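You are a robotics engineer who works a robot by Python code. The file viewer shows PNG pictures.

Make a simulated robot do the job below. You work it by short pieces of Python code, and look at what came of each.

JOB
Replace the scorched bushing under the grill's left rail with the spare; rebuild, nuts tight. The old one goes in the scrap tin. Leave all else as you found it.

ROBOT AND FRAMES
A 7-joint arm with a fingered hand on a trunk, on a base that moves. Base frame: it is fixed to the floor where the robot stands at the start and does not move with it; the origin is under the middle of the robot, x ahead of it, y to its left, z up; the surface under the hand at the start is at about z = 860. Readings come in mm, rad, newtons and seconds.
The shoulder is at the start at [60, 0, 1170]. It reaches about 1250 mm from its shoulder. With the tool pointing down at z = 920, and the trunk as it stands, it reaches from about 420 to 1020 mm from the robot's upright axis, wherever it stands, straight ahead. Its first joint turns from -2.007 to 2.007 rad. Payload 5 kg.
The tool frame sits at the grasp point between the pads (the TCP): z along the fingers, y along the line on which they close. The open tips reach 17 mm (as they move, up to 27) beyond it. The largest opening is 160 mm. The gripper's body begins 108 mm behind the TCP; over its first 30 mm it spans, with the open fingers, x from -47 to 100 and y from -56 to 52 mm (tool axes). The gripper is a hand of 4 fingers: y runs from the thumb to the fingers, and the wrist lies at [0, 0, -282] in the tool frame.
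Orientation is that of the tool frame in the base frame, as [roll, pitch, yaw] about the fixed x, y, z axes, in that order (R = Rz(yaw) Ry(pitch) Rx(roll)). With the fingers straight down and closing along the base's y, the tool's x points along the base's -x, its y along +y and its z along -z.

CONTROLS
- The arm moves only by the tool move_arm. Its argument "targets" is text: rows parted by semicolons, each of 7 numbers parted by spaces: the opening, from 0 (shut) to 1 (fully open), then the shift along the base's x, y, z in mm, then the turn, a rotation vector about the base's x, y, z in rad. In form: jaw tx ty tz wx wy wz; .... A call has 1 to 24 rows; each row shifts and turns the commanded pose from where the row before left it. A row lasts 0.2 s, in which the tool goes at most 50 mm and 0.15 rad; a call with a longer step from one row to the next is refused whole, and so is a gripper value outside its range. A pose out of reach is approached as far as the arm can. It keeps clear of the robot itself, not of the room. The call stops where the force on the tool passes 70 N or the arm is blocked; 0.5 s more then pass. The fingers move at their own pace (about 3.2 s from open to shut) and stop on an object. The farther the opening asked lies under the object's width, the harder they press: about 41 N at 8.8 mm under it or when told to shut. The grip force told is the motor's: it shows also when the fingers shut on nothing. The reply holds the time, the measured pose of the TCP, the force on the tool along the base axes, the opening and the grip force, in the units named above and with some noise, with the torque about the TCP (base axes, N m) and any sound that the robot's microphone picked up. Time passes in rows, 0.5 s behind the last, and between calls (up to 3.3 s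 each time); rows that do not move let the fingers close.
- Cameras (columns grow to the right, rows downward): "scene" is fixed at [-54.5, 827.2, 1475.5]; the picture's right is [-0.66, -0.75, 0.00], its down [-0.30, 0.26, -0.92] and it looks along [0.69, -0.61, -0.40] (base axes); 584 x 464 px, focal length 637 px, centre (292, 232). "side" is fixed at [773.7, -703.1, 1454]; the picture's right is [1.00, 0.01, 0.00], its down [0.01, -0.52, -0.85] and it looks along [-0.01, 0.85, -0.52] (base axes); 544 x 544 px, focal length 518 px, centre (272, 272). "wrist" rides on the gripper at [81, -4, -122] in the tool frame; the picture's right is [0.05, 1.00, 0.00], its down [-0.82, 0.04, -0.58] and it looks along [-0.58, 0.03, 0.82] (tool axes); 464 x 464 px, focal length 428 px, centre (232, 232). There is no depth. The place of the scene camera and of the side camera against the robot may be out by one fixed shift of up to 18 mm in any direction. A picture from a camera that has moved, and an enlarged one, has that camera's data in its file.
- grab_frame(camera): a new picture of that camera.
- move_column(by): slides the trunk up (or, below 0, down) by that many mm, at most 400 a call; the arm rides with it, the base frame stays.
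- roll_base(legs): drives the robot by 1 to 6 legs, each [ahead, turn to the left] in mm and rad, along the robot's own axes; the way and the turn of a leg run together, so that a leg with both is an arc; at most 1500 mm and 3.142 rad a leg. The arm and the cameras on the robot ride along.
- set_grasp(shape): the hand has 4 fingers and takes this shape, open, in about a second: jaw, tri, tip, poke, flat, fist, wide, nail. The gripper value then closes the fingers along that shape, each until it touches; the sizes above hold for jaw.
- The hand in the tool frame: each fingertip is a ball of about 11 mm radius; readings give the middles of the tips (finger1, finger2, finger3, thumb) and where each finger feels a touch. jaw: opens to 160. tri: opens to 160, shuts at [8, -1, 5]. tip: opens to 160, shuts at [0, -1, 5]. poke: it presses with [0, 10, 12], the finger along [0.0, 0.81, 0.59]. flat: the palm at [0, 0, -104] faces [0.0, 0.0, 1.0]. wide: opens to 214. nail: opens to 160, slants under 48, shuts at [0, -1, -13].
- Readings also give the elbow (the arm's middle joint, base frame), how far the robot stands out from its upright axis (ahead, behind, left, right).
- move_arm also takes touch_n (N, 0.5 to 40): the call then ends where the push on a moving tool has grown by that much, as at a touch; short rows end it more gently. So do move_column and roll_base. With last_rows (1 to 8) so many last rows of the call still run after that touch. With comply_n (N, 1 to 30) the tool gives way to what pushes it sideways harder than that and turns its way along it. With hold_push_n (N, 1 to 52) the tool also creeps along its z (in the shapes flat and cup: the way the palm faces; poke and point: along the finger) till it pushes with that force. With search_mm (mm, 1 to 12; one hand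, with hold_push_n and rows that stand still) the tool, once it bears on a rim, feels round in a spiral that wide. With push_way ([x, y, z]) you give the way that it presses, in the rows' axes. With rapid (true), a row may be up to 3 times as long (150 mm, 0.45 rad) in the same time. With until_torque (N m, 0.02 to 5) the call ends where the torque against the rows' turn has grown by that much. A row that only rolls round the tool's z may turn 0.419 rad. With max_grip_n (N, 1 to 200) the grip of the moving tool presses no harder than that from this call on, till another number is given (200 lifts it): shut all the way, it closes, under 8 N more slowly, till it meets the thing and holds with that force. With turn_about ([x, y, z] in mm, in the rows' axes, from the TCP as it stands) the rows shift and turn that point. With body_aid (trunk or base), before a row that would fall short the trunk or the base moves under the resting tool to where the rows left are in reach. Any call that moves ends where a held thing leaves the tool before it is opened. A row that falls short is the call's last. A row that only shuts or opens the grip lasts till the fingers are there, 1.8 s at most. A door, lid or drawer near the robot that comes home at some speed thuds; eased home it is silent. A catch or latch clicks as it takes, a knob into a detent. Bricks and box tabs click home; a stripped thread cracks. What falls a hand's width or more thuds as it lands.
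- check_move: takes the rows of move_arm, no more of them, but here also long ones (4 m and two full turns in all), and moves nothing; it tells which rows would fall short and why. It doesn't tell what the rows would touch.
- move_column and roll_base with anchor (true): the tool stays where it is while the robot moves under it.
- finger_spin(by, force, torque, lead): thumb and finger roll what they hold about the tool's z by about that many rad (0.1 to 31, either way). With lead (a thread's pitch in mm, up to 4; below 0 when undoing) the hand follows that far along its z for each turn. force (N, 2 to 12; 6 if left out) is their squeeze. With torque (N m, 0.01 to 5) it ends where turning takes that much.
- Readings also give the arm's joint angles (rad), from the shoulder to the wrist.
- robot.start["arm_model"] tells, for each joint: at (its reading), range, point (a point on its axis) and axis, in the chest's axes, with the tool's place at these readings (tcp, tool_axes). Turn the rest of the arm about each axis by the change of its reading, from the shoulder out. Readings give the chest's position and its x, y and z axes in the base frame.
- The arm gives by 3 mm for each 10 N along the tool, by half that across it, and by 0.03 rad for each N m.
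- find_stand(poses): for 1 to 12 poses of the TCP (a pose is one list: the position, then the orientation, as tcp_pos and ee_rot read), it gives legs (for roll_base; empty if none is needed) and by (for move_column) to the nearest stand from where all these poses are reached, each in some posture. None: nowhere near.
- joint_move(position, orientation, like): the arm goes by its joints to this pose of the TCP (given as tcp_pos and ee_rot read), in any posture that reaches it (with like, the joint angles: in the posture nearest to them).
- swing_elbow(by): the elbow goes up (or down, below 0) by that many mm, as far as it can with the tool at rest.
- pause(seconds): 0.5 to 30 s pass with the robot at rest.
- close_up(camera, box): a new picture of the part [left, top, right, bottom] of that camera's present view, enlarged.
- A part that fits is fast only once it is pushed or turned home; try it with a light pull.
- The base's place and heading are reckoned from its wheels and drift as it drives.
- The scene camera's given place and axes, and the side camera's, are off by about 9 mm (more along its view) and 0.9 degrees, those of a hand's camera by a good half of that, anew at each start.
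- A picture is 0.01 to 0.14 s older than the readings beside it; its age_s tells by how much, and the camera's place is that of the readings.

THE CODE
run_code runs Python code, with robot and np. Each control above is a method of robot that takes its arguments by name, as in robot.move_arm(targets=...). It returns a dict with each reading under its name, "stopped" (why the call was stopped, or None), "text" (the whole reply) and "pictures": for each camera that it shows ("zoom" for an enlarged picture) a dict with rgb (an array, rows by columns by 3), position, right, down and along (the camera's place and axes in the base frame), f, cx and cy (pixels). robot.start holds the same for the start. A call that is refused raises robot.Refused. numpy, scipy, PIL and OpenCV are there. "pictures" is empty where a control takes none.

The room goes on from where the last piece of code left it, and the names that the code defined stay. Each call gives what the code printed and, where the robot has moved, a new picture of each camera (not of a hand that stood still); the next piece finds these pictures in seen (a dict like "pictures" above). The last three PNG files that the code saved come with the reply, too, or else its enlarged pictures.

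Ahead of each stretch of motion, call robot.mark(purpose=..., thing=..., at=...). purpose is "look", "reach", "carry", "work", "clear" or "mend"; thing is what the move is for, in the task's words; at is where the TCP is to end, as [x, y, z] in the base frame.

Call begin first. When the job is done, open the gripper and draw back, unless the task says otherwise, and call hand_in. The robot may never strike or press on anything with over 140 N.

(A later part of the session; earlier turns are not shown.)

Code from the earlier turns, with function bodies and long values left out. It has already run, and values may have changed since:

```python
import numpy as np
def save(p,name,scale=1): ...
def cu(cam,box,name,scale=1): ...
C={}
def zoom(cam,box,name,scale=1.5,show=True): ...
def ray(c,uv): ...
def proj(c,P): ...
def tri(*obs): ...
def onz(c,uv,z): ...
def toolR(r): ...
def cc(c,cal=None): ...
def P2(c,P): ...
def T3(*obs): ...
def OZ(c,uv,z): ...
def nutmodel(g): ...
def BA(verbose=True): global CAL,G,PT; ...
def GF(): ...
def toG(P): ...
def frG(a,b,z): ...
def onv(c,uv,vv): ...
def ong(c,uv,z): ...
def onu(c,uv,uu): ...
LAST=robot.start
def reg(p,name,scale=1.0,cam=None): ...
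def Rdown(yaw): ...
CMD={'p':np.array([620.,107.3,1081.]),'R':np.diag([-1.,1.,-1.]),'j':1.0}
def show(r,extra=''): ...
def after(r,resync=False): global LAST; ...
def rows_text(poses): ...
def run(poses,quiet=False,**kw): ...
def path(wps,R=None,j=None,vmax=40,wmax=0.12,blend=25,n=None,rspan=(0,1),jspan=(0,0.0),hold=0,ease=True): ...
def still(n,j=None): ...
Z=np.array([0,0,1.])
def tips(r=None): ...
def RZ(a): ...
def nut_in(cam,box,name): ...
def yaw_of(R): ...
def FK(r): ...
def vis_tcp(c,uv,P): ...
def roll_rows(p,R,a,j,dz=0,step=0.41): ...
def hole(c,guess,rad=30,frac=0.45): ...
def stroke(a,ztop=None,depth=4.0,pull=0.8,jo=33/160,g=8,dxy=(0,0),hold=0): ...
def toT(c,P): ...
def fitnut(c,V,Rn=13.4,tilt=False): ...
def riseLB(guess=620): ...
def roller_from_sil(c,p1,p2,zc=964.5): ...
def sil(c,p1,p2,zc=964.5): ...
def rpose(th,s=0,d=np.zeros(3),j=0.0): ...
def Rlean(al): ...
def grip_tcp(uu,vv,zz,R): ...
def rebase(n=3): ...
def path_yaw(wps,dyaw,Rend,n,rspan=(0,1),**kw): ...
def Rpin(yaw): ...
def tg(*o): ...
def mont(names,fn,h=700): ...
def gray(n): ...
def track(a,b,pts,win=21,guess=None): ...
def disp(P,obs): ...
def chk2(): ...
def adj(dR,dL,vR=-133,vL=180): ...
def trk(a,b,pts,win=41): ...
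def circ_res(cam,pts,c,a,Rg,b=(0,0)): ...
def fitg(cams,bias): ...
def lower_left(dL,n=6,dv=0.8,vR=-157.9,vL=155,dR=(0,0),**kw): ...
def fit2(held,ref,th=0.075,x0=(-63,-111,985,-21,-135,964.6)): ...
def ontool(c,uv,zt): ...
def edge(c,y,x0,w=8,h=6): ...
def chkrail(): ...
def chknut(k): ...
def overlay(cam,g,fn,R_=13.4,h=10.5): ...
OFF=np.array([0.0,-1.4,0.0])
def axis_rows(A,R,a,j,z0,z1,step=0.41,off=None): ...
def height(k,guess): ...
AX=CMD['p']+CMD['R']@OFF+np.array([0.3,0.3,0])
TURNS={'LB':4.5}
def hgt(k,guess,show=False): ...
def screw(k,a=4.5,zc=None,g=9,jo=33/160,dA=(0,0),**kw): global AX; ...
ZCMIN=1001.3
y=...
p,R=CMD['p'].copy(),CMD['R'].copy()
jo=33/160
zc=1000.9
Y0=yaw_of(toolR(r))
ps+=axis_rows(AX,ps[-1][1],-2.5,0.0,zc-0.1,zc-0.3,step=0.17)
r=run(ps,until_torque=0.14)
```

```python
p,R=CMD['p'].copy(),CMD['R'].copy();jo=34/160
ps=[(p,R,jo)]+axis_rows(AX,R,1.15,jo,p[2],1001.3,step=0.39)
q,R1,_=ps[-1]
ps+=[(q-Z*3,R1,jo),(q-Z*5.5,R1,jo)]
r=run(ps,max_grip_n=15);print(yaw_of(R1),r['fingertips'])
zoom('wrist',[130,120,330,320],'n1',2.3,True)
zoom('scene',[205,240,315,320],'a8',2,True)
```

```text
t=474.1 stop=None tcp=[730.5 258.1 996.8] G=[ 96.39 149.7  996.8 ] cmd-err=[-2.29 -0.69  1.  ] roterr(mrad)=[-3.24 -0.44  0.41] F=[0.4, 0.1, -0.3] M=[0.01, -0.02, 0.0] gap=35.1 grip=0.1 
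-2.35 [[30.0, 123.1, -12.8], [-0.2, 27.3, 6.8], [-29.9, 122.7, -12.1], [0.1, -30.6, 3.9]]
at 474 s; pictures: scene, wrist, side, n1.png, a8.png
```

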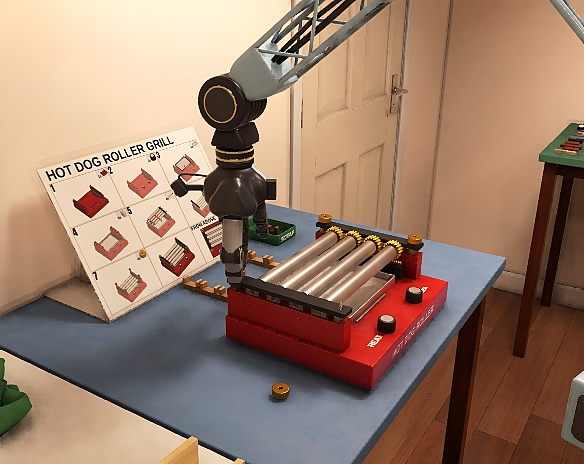

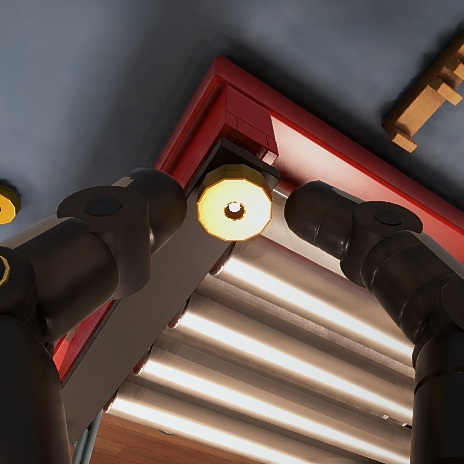

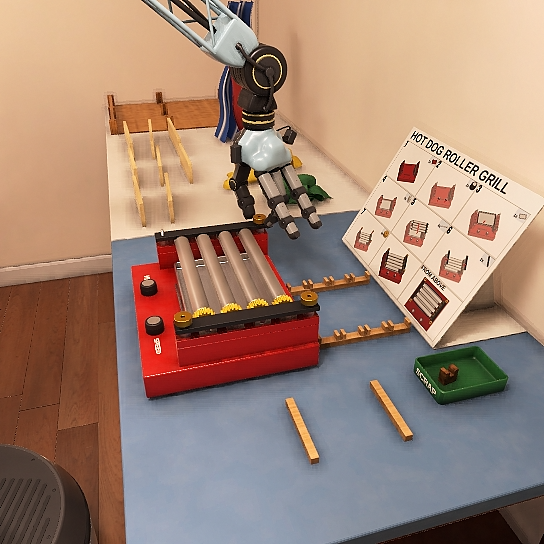

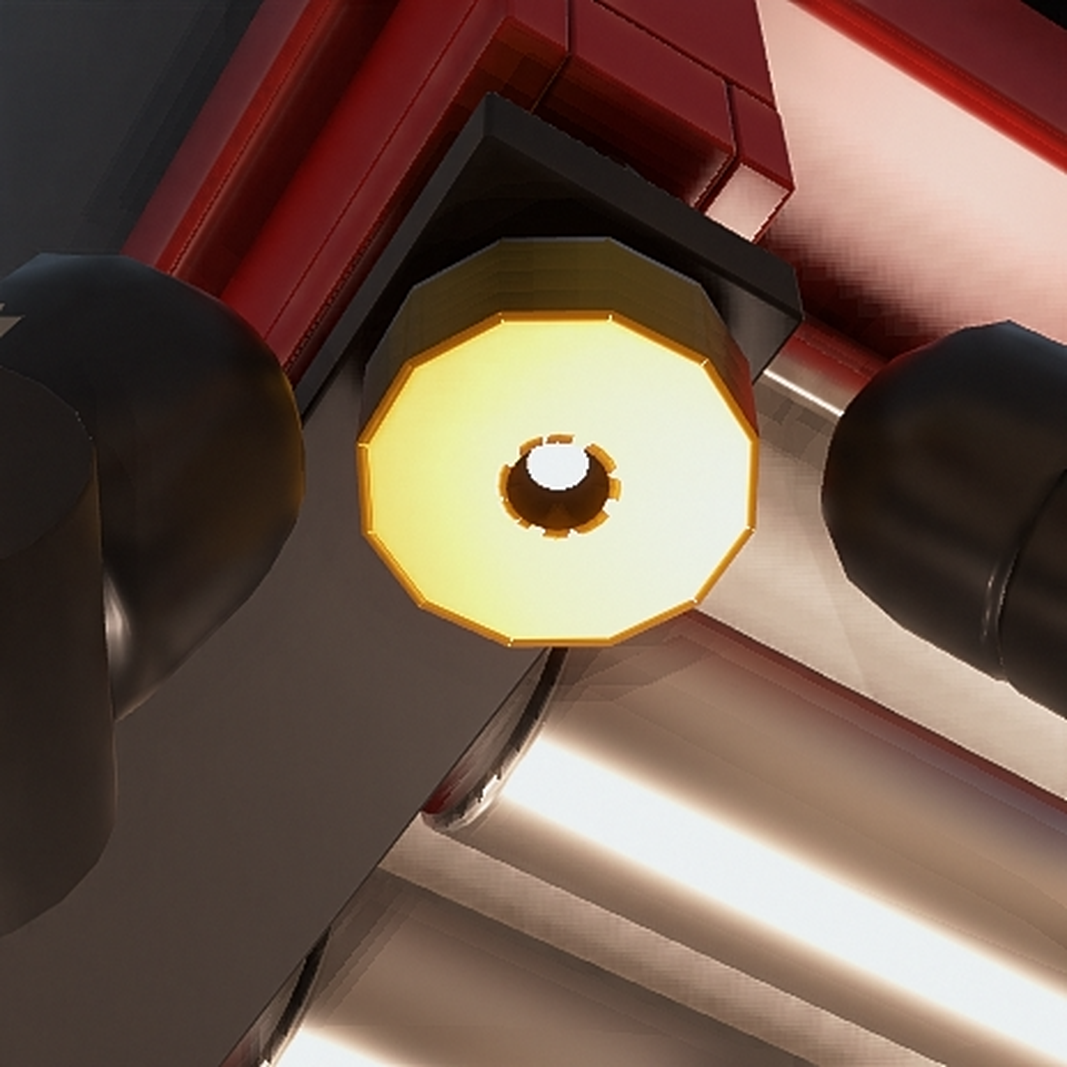

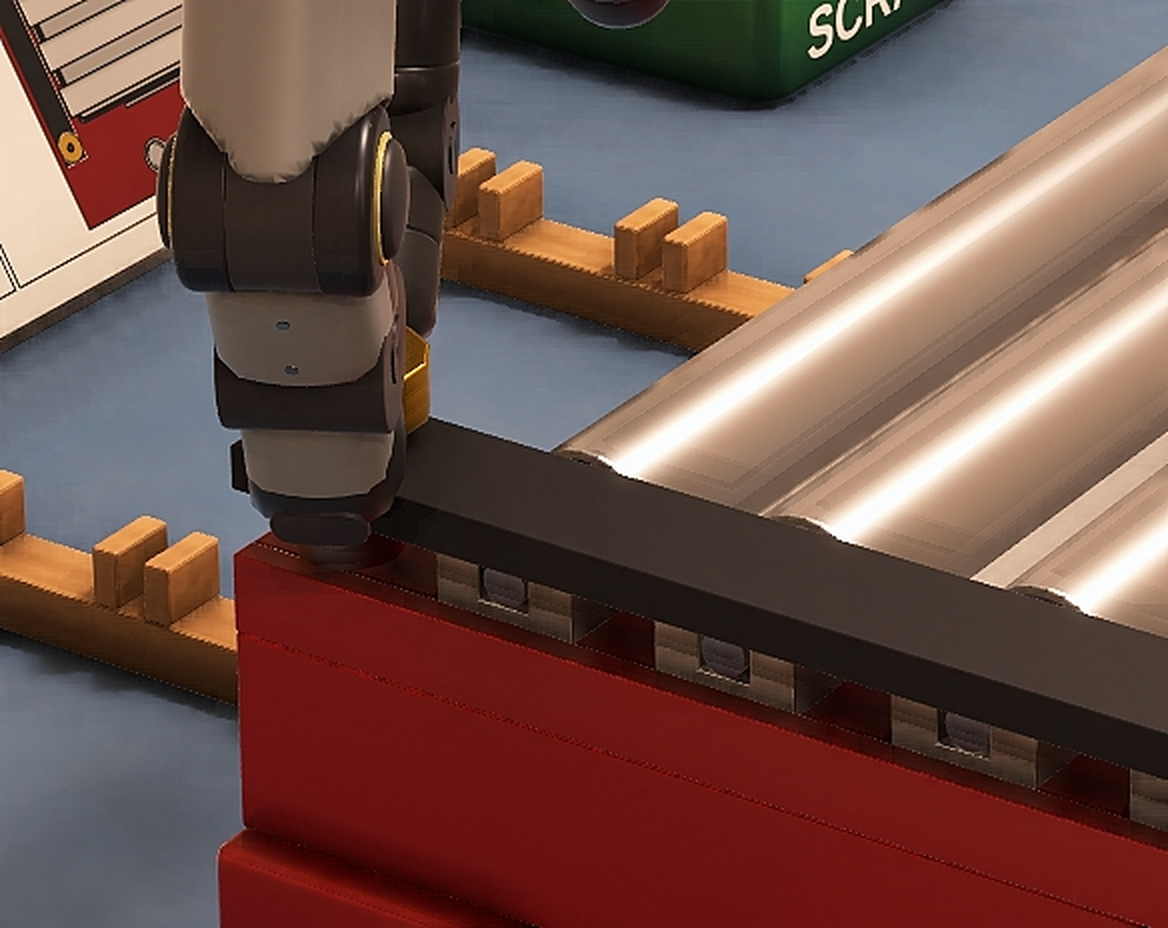

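```python
def nutang(c,V):
    x,e=fitnut(c,V);Rt=C[c]['R'];d=Rt@np.array([np.cos(x[3]),np.sin(x[3]),0]);a=np.degrees(np.arctan2(d[1],d[0]))%30
    print('fit',x.round(2),round(e,2),'world vertex angle',round(a,1));return a
V=[(499,312),(612,313),(707,358),(758,439),(756,529),(698,604),(610,646),(509,646),(419,608),(362,531),(357,443),(406,360)]
A0=nutang('n1',V)
zoom('side',[225,165,315,255],'d9',2,False);h=hole('d9',(417,624));print(h,onv('d9',h,150.5))
q,R1=CMD['p']-Z*0.8,CMD['R'].copy()
r=run([(q,R1,0.0),(q,R1,0.0)],max_grip_n=15);print(r.get('touch'))
Y0=yaw_of(toolR(r))
ps=axis_rows(AX,R1,-0.84,0.0,q[2],q[2]-0.1,step=0.06)
r=run(ps,until_torque=0.18);print(r.get('touch'),r['joint angles'],'turned',(Y0-yaw_of(toolR(r)))%(2*np.pi))
print(r['text'].split('\n')[-1])
zoom('wrist',[130,120,330,320],'n1',2.3,True)
```

```text
fit [ 0.54 -0.82  1.69  0.19] 1.42 world vertex angle 4.3
[417.23 624.75] [ 98.4  150.5  992.99]
t=475.4 stop=None tcp=[732.2 258.9 994.1] G=[ 98.25 149.98 994.1 ] cmd-err=[-0.59  0.11 -0.9 ] roterr(mrad)=[-3.95 -1.15 -2.59] F=[-0.6, -0.1, 0.4] M=[-0.03, 0.01, -0.05] gap=21.6 grip=15.3 
[None, [1.0, 12.3, 6.0], None, [-0.7, -14.6, 4.6]]
t=479.0 stop=stopped in row 11: the torque grew by the amount asked; the commanded pose is now the measured one tcp=[730.8 257.7 993.6] G=[ 96.57 149.23 993.6 ] cmd-err=[-0.93 -0.68 -1.3 ] roterr(mrad)=[ -1.67   0.88 242.41] F=[0.0, 0.3, 0.5] M=[-0.02, 0.02, 0.12] gap=21.3 grip=15.2 
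[None, [-1.1, 11.5, 6.5], None, [1.2, -14.5, 4.1]] [-0.375, 0.654, -0.01, 1.614, 0.007, 0.873, 1.74] turned 0.5950055926786324
stopped in row 11: the torque grew by the amount asked; the commanded pose is now the measured one
at 479 s; pictures: scene, wrist, side, n1.png
```

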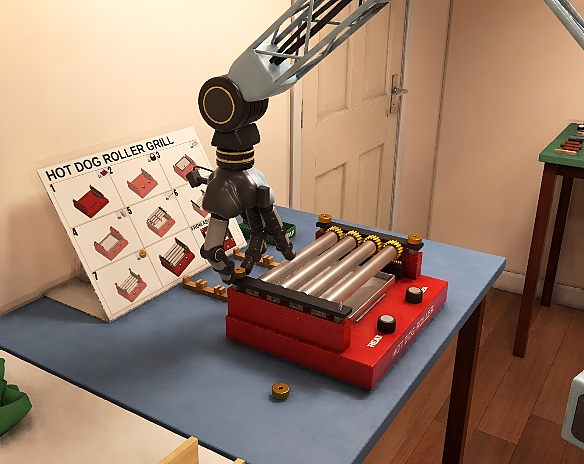

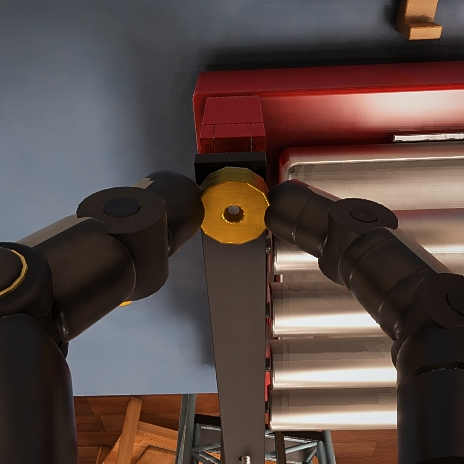

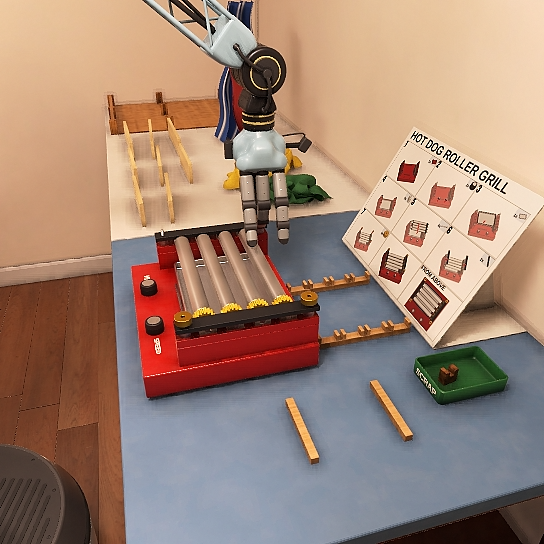

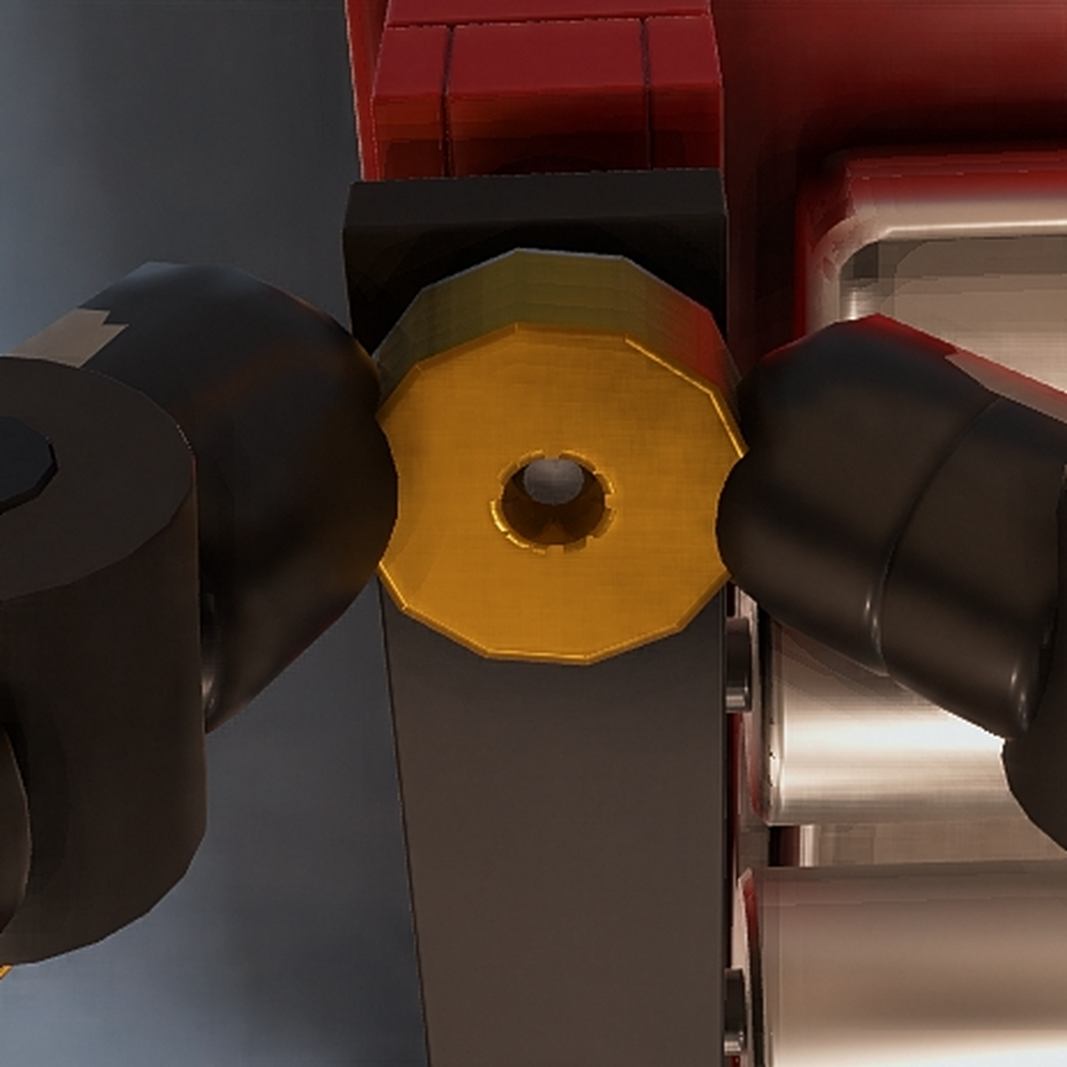

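```python
V=[(517,323),(628,335),(716,391),(684,630),(588,665),(485,658),(404,612),(422,361)]
A1=nutang('n1',V)
g=hgt('LB',(528,458),True)
zoom('scene',[235,255,345,326],'a8',2,True)
print(LAST['text'])
```

```text
fit [-0.35 -0.95  1.09  0.3 ] 3.03 world vertex angle 24.1
hole px [528.4 457.4] -> [ 98.4  150.22 992.7 ] [ 98.23 150.45 992.84]
time: 479.0
tcp_pos: [730.8, 257.7, 993.6]
ee_rot: [3.14, 0.001, 0.194]
contact_force: [0.0, 0.3, 0.5]
moment: [-0.02, 0.02, 0.12]
finger_gap: 21.3
finger_force: 15.2
shape: tip
fingertips: [[29.5, 94.9, 5.6], [-0.2, 19.3, 5.9], [-29.6, 101.6, 1.5], [0.7, -22.3, 4.3]]
touch: [-, [-1.1, 11.5, 6.5], -, [1.2, -14.5, 4.1]]
joint angles: [-0.375, 0.654, -0.01, 1.614, 0.007, 0.873, 1.74]
elbow: [372.9, 121.1, 1542.3]
joints allow a turn about the tool's z of: [1.92, -5.585]
trunk travel left (down, up): [-526.0, 464.0]
robot x, y, heading: [-1.5, -2.4, -0.0]
stands out: [837.0, 310.0, 350.0, 350.0]
chest position: [0.0, -1.1, 1170.1]
chest axes: [[1.0, 0.0, -0.0001], [0.0, 1.0, -0.0002], [0.0001, 0.0002, 1.0]]
stopped in row 11: the torque grew by the amount asked; the commanded pose is now the measured one
at 479 s; pictures: c1.png, a8.png
```

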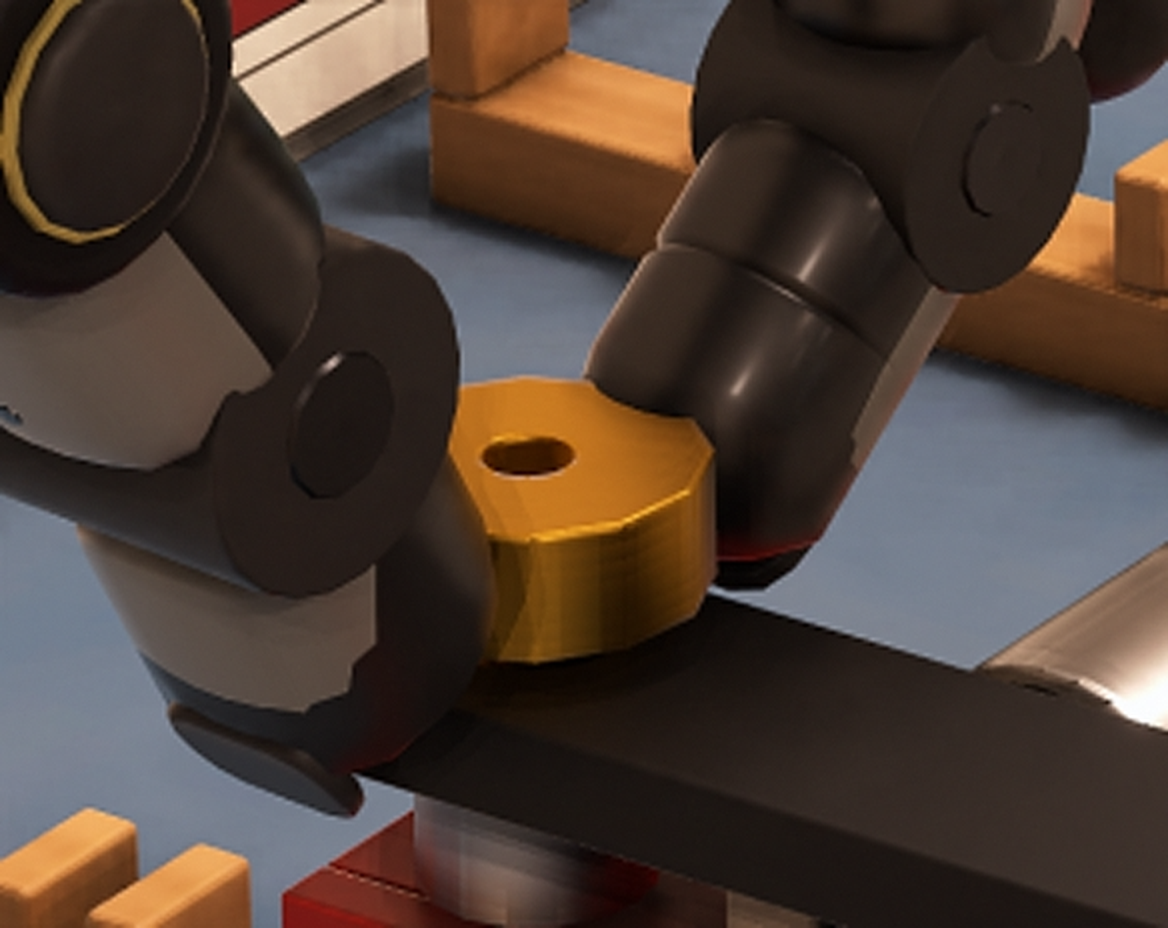

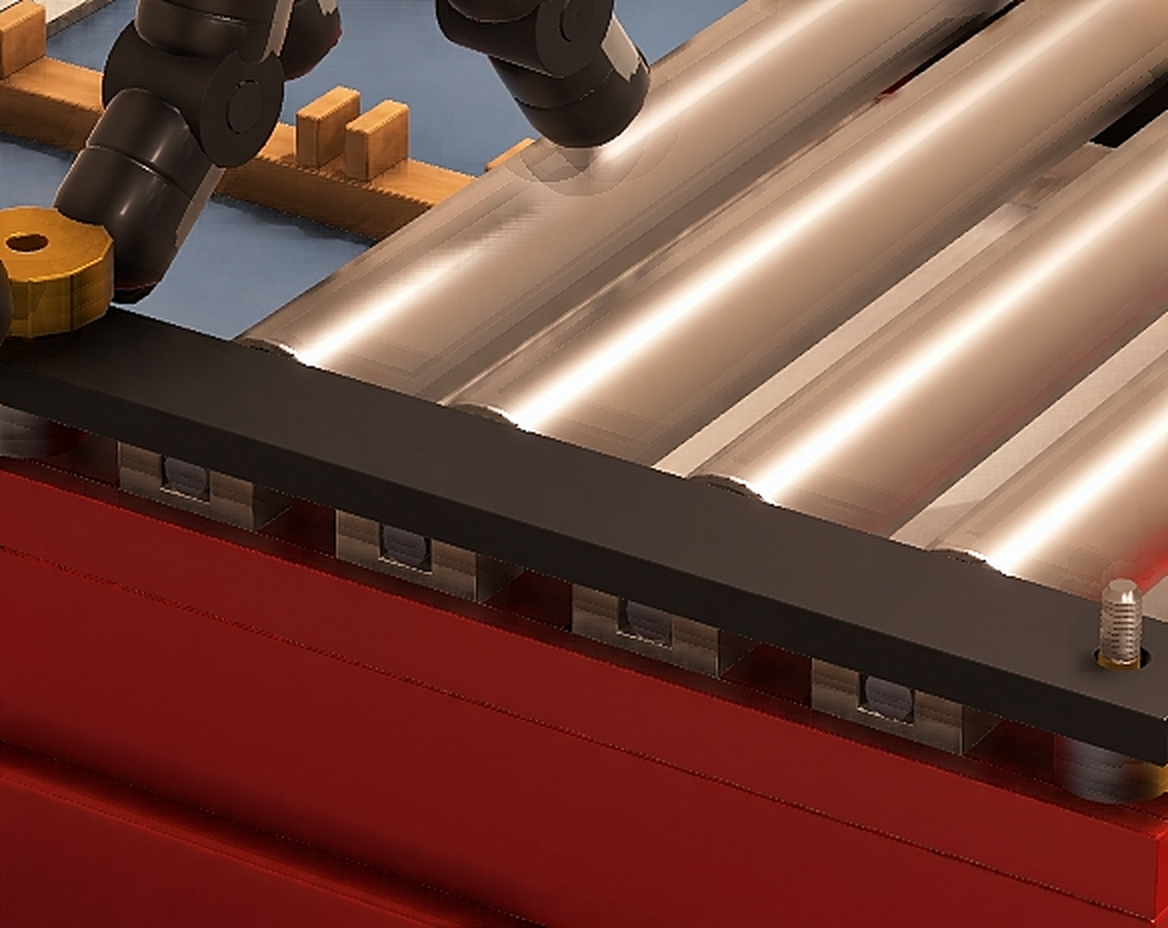

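```python
AX=CMD['p']+CMD['R']@OFF;z=CMD['p'][2]
R1=CMD['R'].copy();Y0=yaw_of(R1)
ps=[(CMD['p'].copy(),R1,0.0)]+axis_rows(AX,R1,-0.2,0.0,z+0.3,z+0.3,step=0.03)
r=run(ps,until_torque=0.11,max_grip_n=23);print(r.get('touch'),r['joint angles'],'turned',(Y0-yaw_of(toolR(r)))%(2*np.pi))
print(r['text'].split('\n')[-1])
zoom('wrist',[130,120,330,320],'n1',2.3,True);g=hgt('LB',(528,458))
```

```text
t=481.6 stop=stopped in row 7: the torque grew by the amount asked; the commanded pose is now the measured one tcp=[730.7 258.6 995.1] G=[ 96.73 150.12 995.1 ] cmd-err=[0.18 0.93 1.2 ] roterr(mrad)=[-3.09  2.91 71.01] F=[-1.2, -0.2, 0.0] M=[-0.05, -0.04, 0.19] gap=20.5 grip=22.9 
[None, [-0.9, 11.8, 5.7], None, [0.4, -13.1, 3.0]] [-0.401, 0.658, -0.045, 1.609, 0.031, 0.88, 1.852] turned 0.12898322196014078
stopped in row 7: the torque grew by the amount asked; the commanded pose is now the measured one
hole px [528.5 457.3] -> [ 98.4 150.2 992.7] [ 98.21 150.45 992.85]
at 482 s; pictures: scene, wrist, side, n1.png
```

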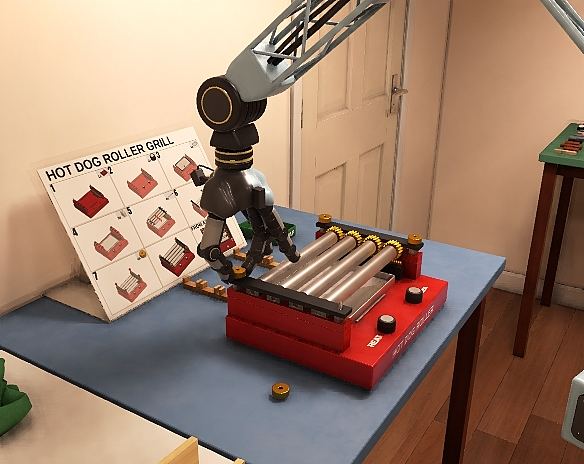

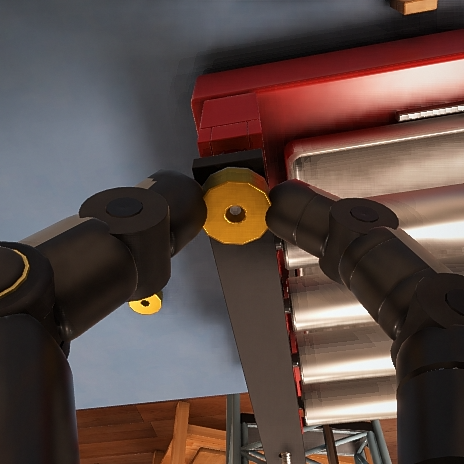

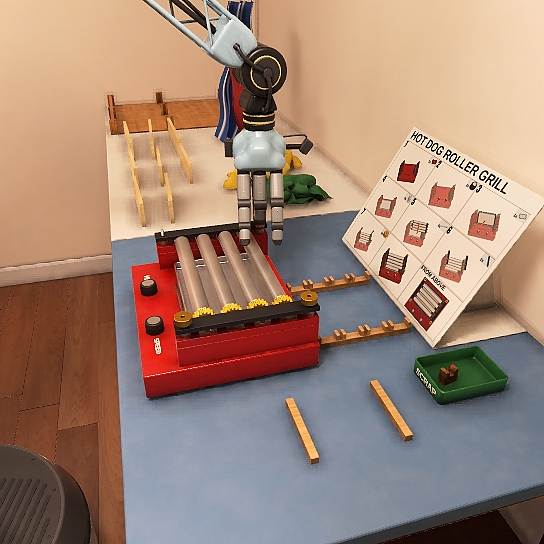

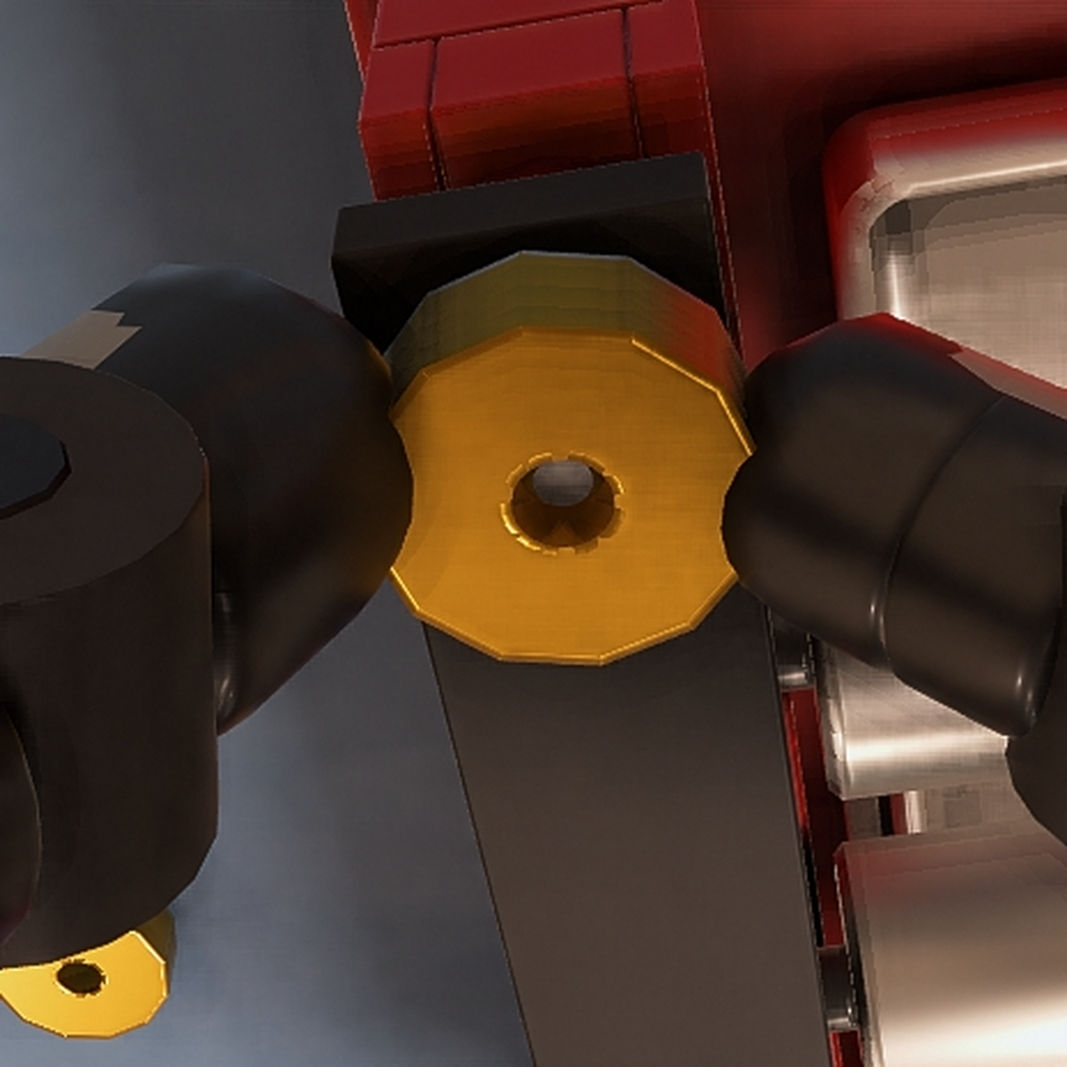

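```python
robot.mark(purpose='clear',thing='back nut',at=list(CMD['p']+Z*25))
p,R=CMD['p'].copy(),CMD['R'].copy();jo=38/160
r=run([(p,R,jo),(p+Z*4,R,jo),(p+Z*13,R,jo),(p+Z*24,R,jo)],max_grip_n=11)
robot.mark(purpose='reach',thing='front nut',at=[558.5,311.1,879.5])
tp=np.array([558.5,311.1,890.0]);RF_=Rdown(-0.75)
dy=(-0.75-yaw_of(CMD['R']))%(2*np.pi);print(dy)
ps=path_yaw([CMD['p']+Z*8+(tp-CMD['p'])*np.array([.12,.12,0]),np.array([tp[0],tp[1],1022.]),tp],dy,RF_,20,rspan=(0,0.62),blend=40)
print([(*toG(q[0]).round().astype(int).tolist(),round(yaw_of(q[1]),2)) for q in ps])
r=run(ps);print(r['joint angles'])
zoom('wrist',[130,120,330,320],'n1',2.3,True)
zoom('side',[225,165,315,255],'d9',2,True);h=hole('d9',(417,624));print(h,onv('d9',h,150.5))
```

```text
t=483.8 stop=None tcp=[ 729.9  258.3 1018.7] G=[  95.88  150.06 1018.7 ] cmd-err=[-0.8 -0.3 -0.4] roterr(mrad)=[ 2.06 -0.87 -6.01] F=[0.0, 0.7, -0.6] M=[-0.04, 0.01, 0.03] gap=39.1 grip=0.1 
2.326574282895263
max step 16.400856232174533 0.1876283400189126
[(92, 154, 1021, np.float64(-2.89)), (81, 160, 1025, np.float64(-2.7)), (67, 170, 1026, np.float64(-2.51)), (54, 179, 1026, np.float64(-2.33)), (40, 188, 1026, np.float64(-2.14)), (27, 197, 1025, np.float64(-1.95)), (13, 206, 1025, np.float64(-1.76)), (-1, 215, 1024, np.float64(-1.58)), (-14, 224, 1023, np.float64(-1.39)), (-28, 233, 1022, np.float64(-1.2)), (-41, 241, 1016, np.float64(-1.01)), (-50, 247, 1004, np.float64(-0.83)), (-53, 250, 988, np.float64(-0.75)), (-53, 250, 972, np.float64(-0.75)), (-53, 250, 956, np.float64(-0.75)), (-53, 250, 939, np.float64(-0.75)), (-53, 250, 923, np.float64(-0.75)), (-53, 250, 906, np.float64(-0.75)), (-53, 250, 895, np.float64(-0.75)), (-53, 250, 890, np.float64(-0.75))]
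Traceback (most recent call last):
  File "code140", line 10, in <module>
    r=run(ps);print(r['joint angles'])
  File "code13", line 25, in run
    r=robot.move_arm(targets=rows_text(poses),**kw)
Refused: row 1 steps farther than a row can; nothing moved
at 484 s; pictures: scene, wrist, side
```

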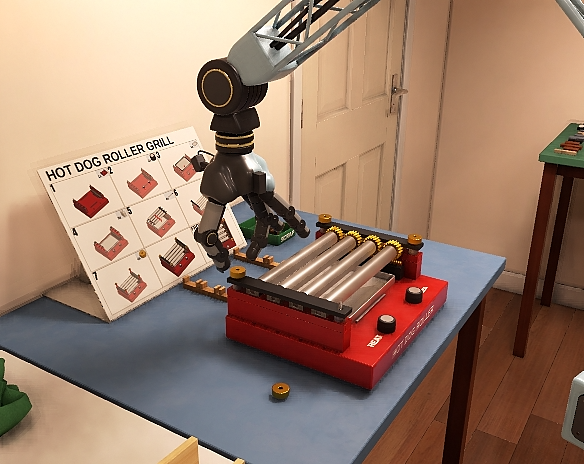

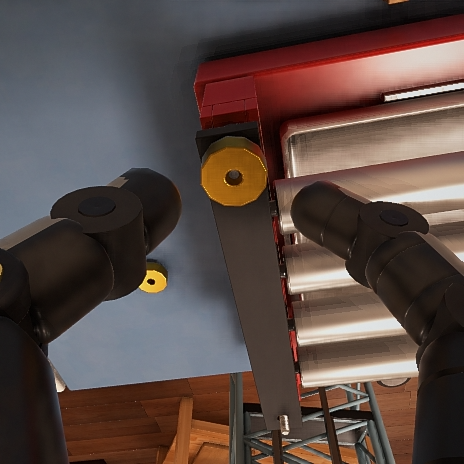

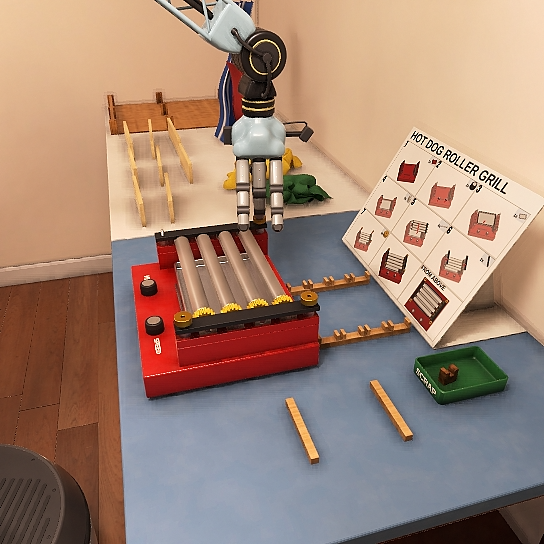

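```python
ps=path_yaw([CMD['p']+Z*8+(tp-CMD['p'])*np.array([.12,.12,0]),np.array([tp[0],tp[1],1022.]),tp],dy,RF_,24,rspan=(0,0.67),blend=40)
print([(*toG(q[0]).round().astype(int).tolist(),round(float(yaw_of(q[1])),2)) for q in ps])
r=run(ps);print(r['joint angles'])
zoom('wrist',[130,120,330,320],'n1',2.3,True)
zoom('side',[225,165,315,255],'d9',2,True);h=hole('d9',(417,624));print(h,onv('d9',h,150.5))
```

```text
max step 13.445747001152094 0.1446885215001445
[(93, 153, 1021, -2.93), (84, 159, 1024, -2.79), (73, 166, 1026, -2.64), (62, 173, 1026, -2.5), (51, 181, 1026, -2.35), (39, 188, 1026, -2.21), (28, 196, 1025, -2.06), (17, 203, 1025, -1.92), (6, 211, 1024, -1.77), (-5, 218, 1024, -1.63), (-17, 225, 1023, -1.49), (-28, 233, 1022, -1.34), (-38, 240, 1018, -1.2), (-47, 246, 1009, -1.05), (-52, 249, 997, -0.91), (-53, 250, 984, -0.76), (-53, 250, 971, -0.75), (-53, 250, 957, -0.75), (-53, 250, 944, -0.75), (-53, 250, 930, -0.75), (-53, 250, 917, -0.75), (-53, 250, 903, -0.75), (-53, 250, 894, -0.75), (-53, 250, 890, -0.75)]
t=488.9 stop=None tcp=[559.3 313.1 891.4] G=[-51.88 251.43 891.4 ] cmd-err=[0.8 2.  1.4] roterr(mrad)=[-3.3   1.73 -9.59] F=[-0.2, -0.5, 0.0] M=[0.01, 0.03, -0.03] gap=39.3 grip=0.1 
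[-0.241, 0.656, 0.396, 2.009, -0.457, 0.565, 0.143]
[417.43 624.73] [ 98.44 150.5  992.99]
at 489 s; pictures: scene, wrist, side, n1.png, d9.png
```

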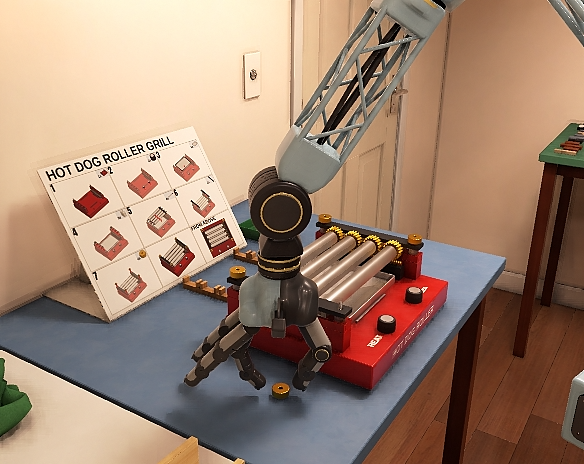

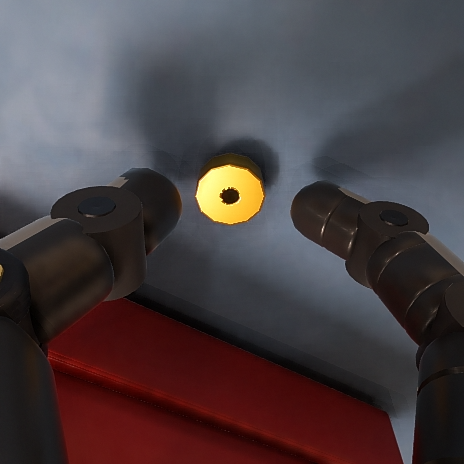

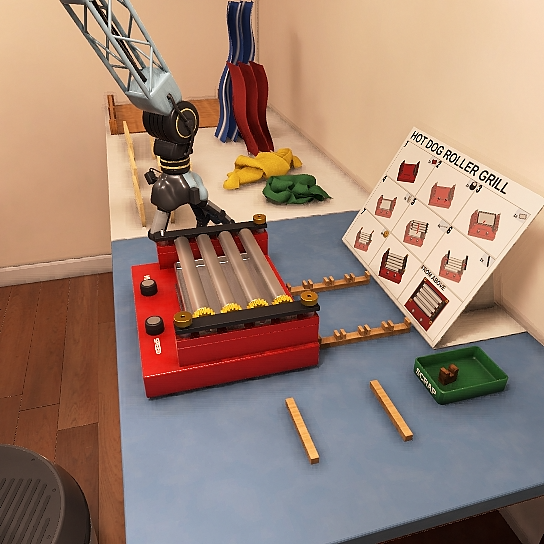

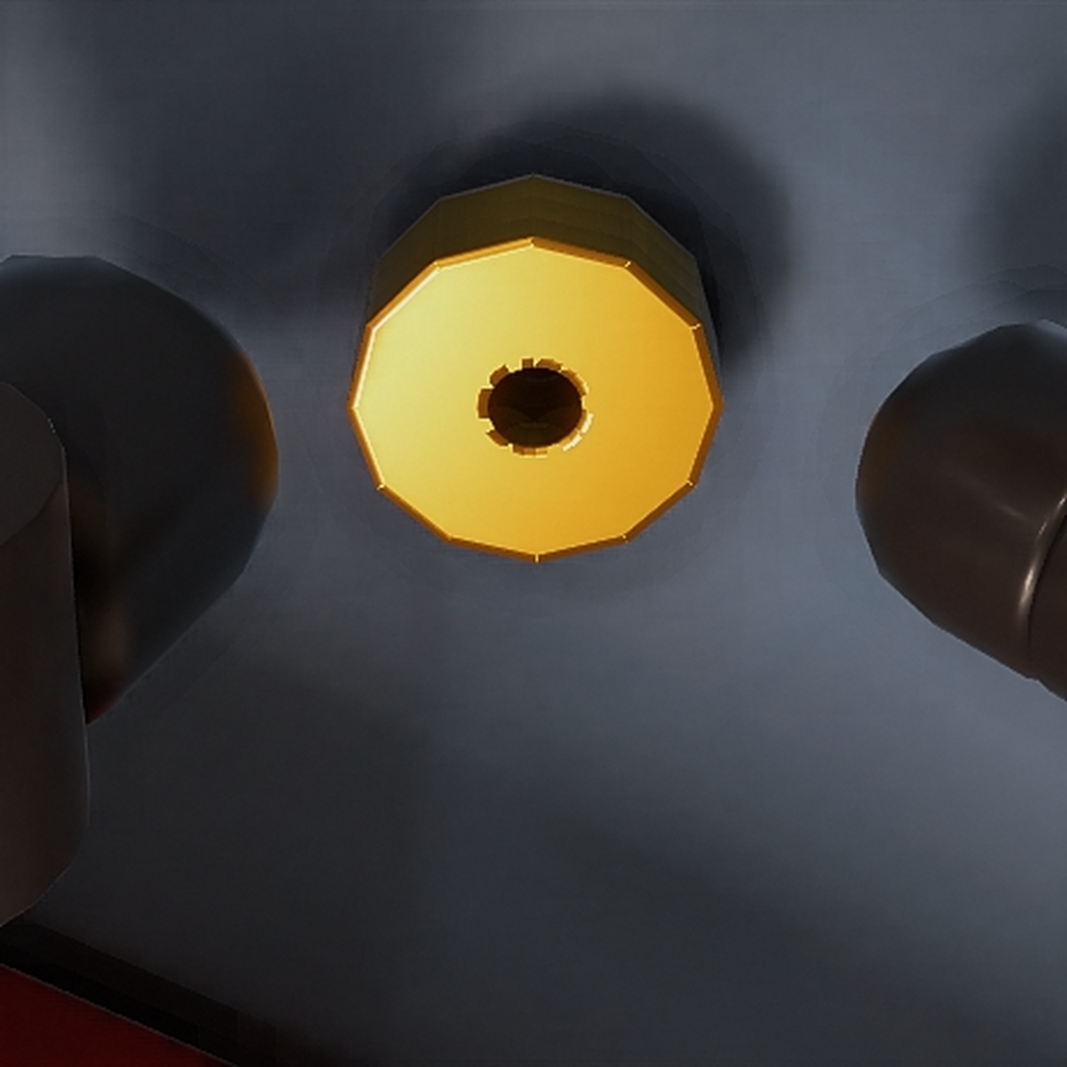

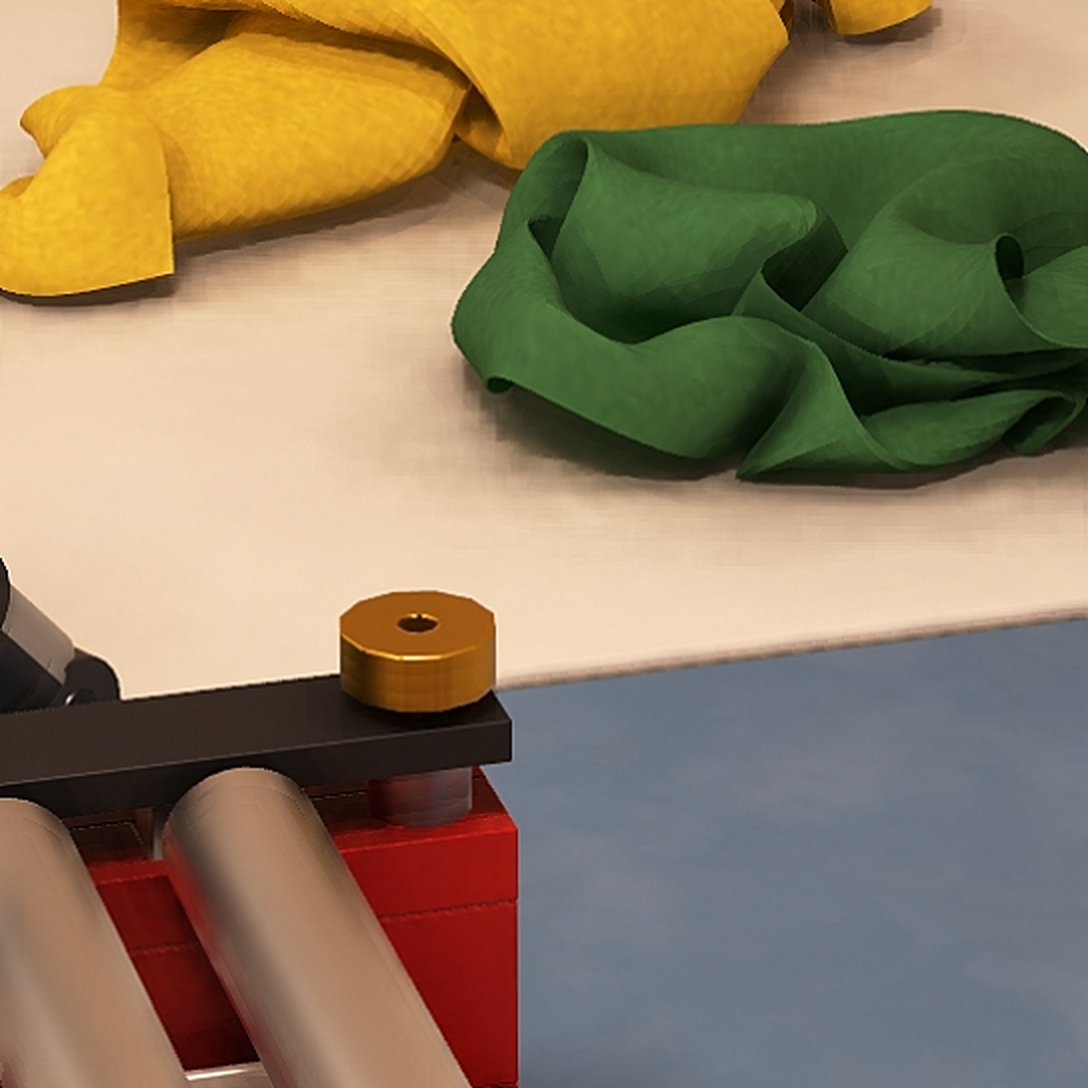

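```python
V=[(532,237),(631,260),(701,323),(723,405),(698,487),(628,543),(537,563),(446,544),(377,489),(347,407),(367,324),(436,260)]
x,e=fitnut('n1',V);print(x,e,np.degrees(x[3])%30)
dth=((np.degrees(x[3])-15+15)%30-15)   # turn about tool z that meets two flats
if dth>8: dth-=30
print(dth)
Rn_=RZ(-np.radians(dth))@CMD['R']
p=CMD['p']+CMD['R'][:,0]*(x[0]-0.2)+CMD['R'][:,1]*(x[1]+0.7)
R0_=CMD['R'].copy()
ps=[(p-Z*d,RZ(-np.radians(dth)*min(1,(i+1)/3))@R0_,34/160) for i,d in enumerate((2,4.5,7,9,10.3,11.2))]
r=run(ps,touch_n=2.5);CMD['R']=Rn_
zoom('wrist',[130,120,330,320],'n1',2.3,True)
```

```text
[-1.97 -2.27 15.92 -0.06] 1.2580730718159703 26.28761160957457
-18.71238839042543
t=490.6 stop=None tcp=[559.  308.8 880.2] G=[-53.4 247.4 880.2] cmd-err=[-0.02  0.33  1.4 ] roterr(mrad)=[ -3.19  -0.74 -11.19] F=[-0.2, -0.2, 0.8] M=[-0.01, 0.0, -0.02] gap=32.9 grip=0.0
at 491 s; pictures: scene, wrist, side, n1.png
```

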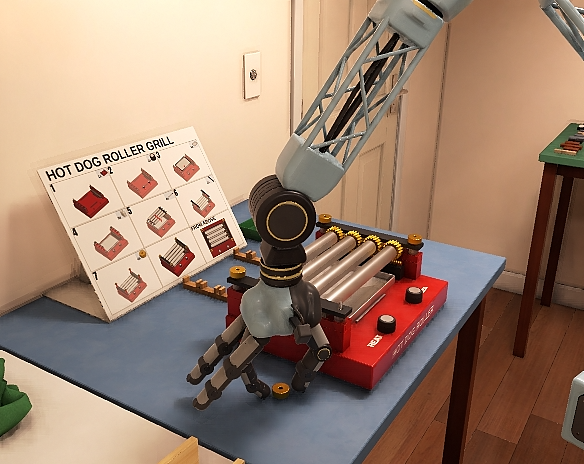

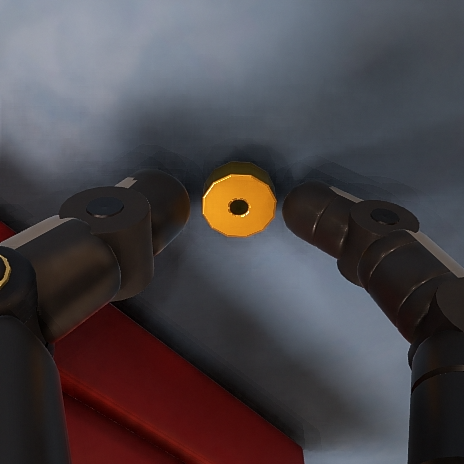

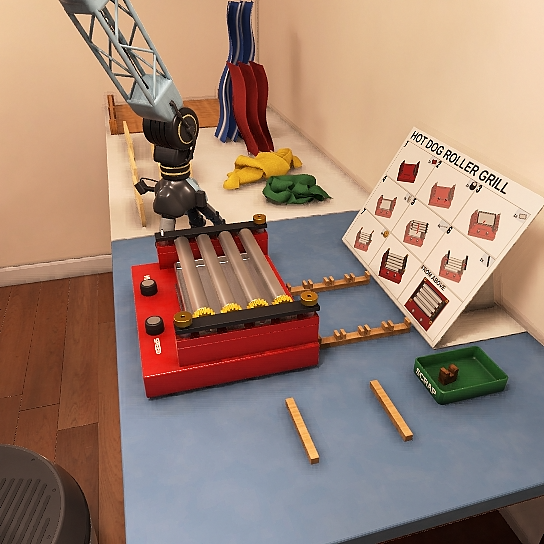

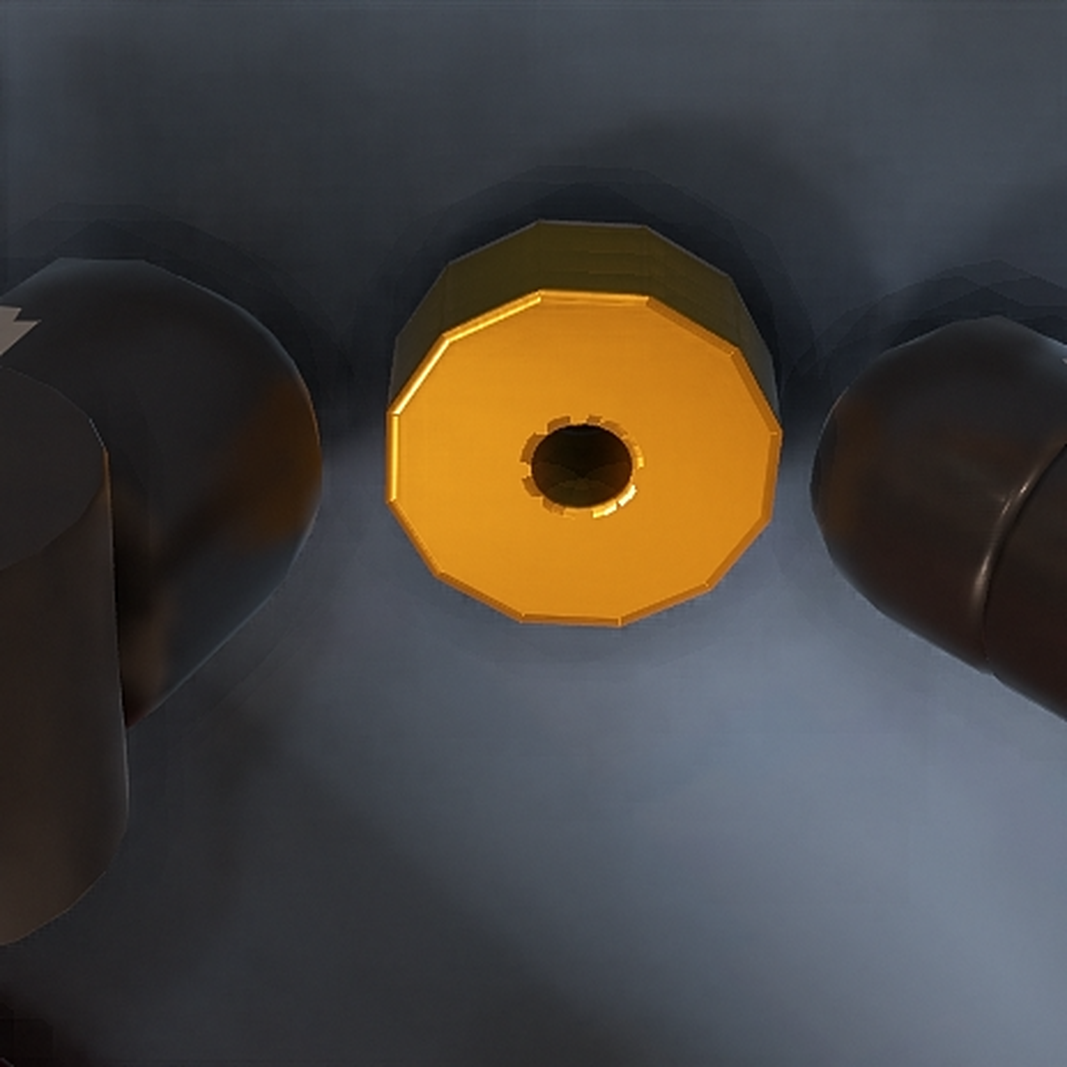

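```python
R=CMD['R'].copy()
p=CMD['p']+R[:,1]*1.2+R[:,0]*0.7-Z*0.4
r=run([(p,R,34/160),(p,R,34/160),(p,R,0.0),(p,R,0.0)],max_grip_n=11);print(r.get('touch'),r['fingertips'])
zoom('wrist',[130,120,330,320],'n1',2.3,True)
```

```text
t=492.6 stop=None tcp=[557.7 310.6 880.2] G=[-54.12 249.5  880.2 ] cmd-err=[-1.18  0.75  1.8 ] roterr(mrad)=[ -3.19  -0.74 -11.19] F=[-0.2, 0.6, -0.4] M=[0.0, -0.02, -0.04] gap=21.0 grip=11.0 
[None, [-1.5, 12.1, 5.8], None, [1.3, -12.7, 3.0]] [[29.5, 107.9, -2.4], [0.2, 19.7, 6.3], [-29.5, 107.9, -2.9], [0.3, -22.7, 4.8]]
at 493 s; pictures: scene, wrist, side, n1.png
```

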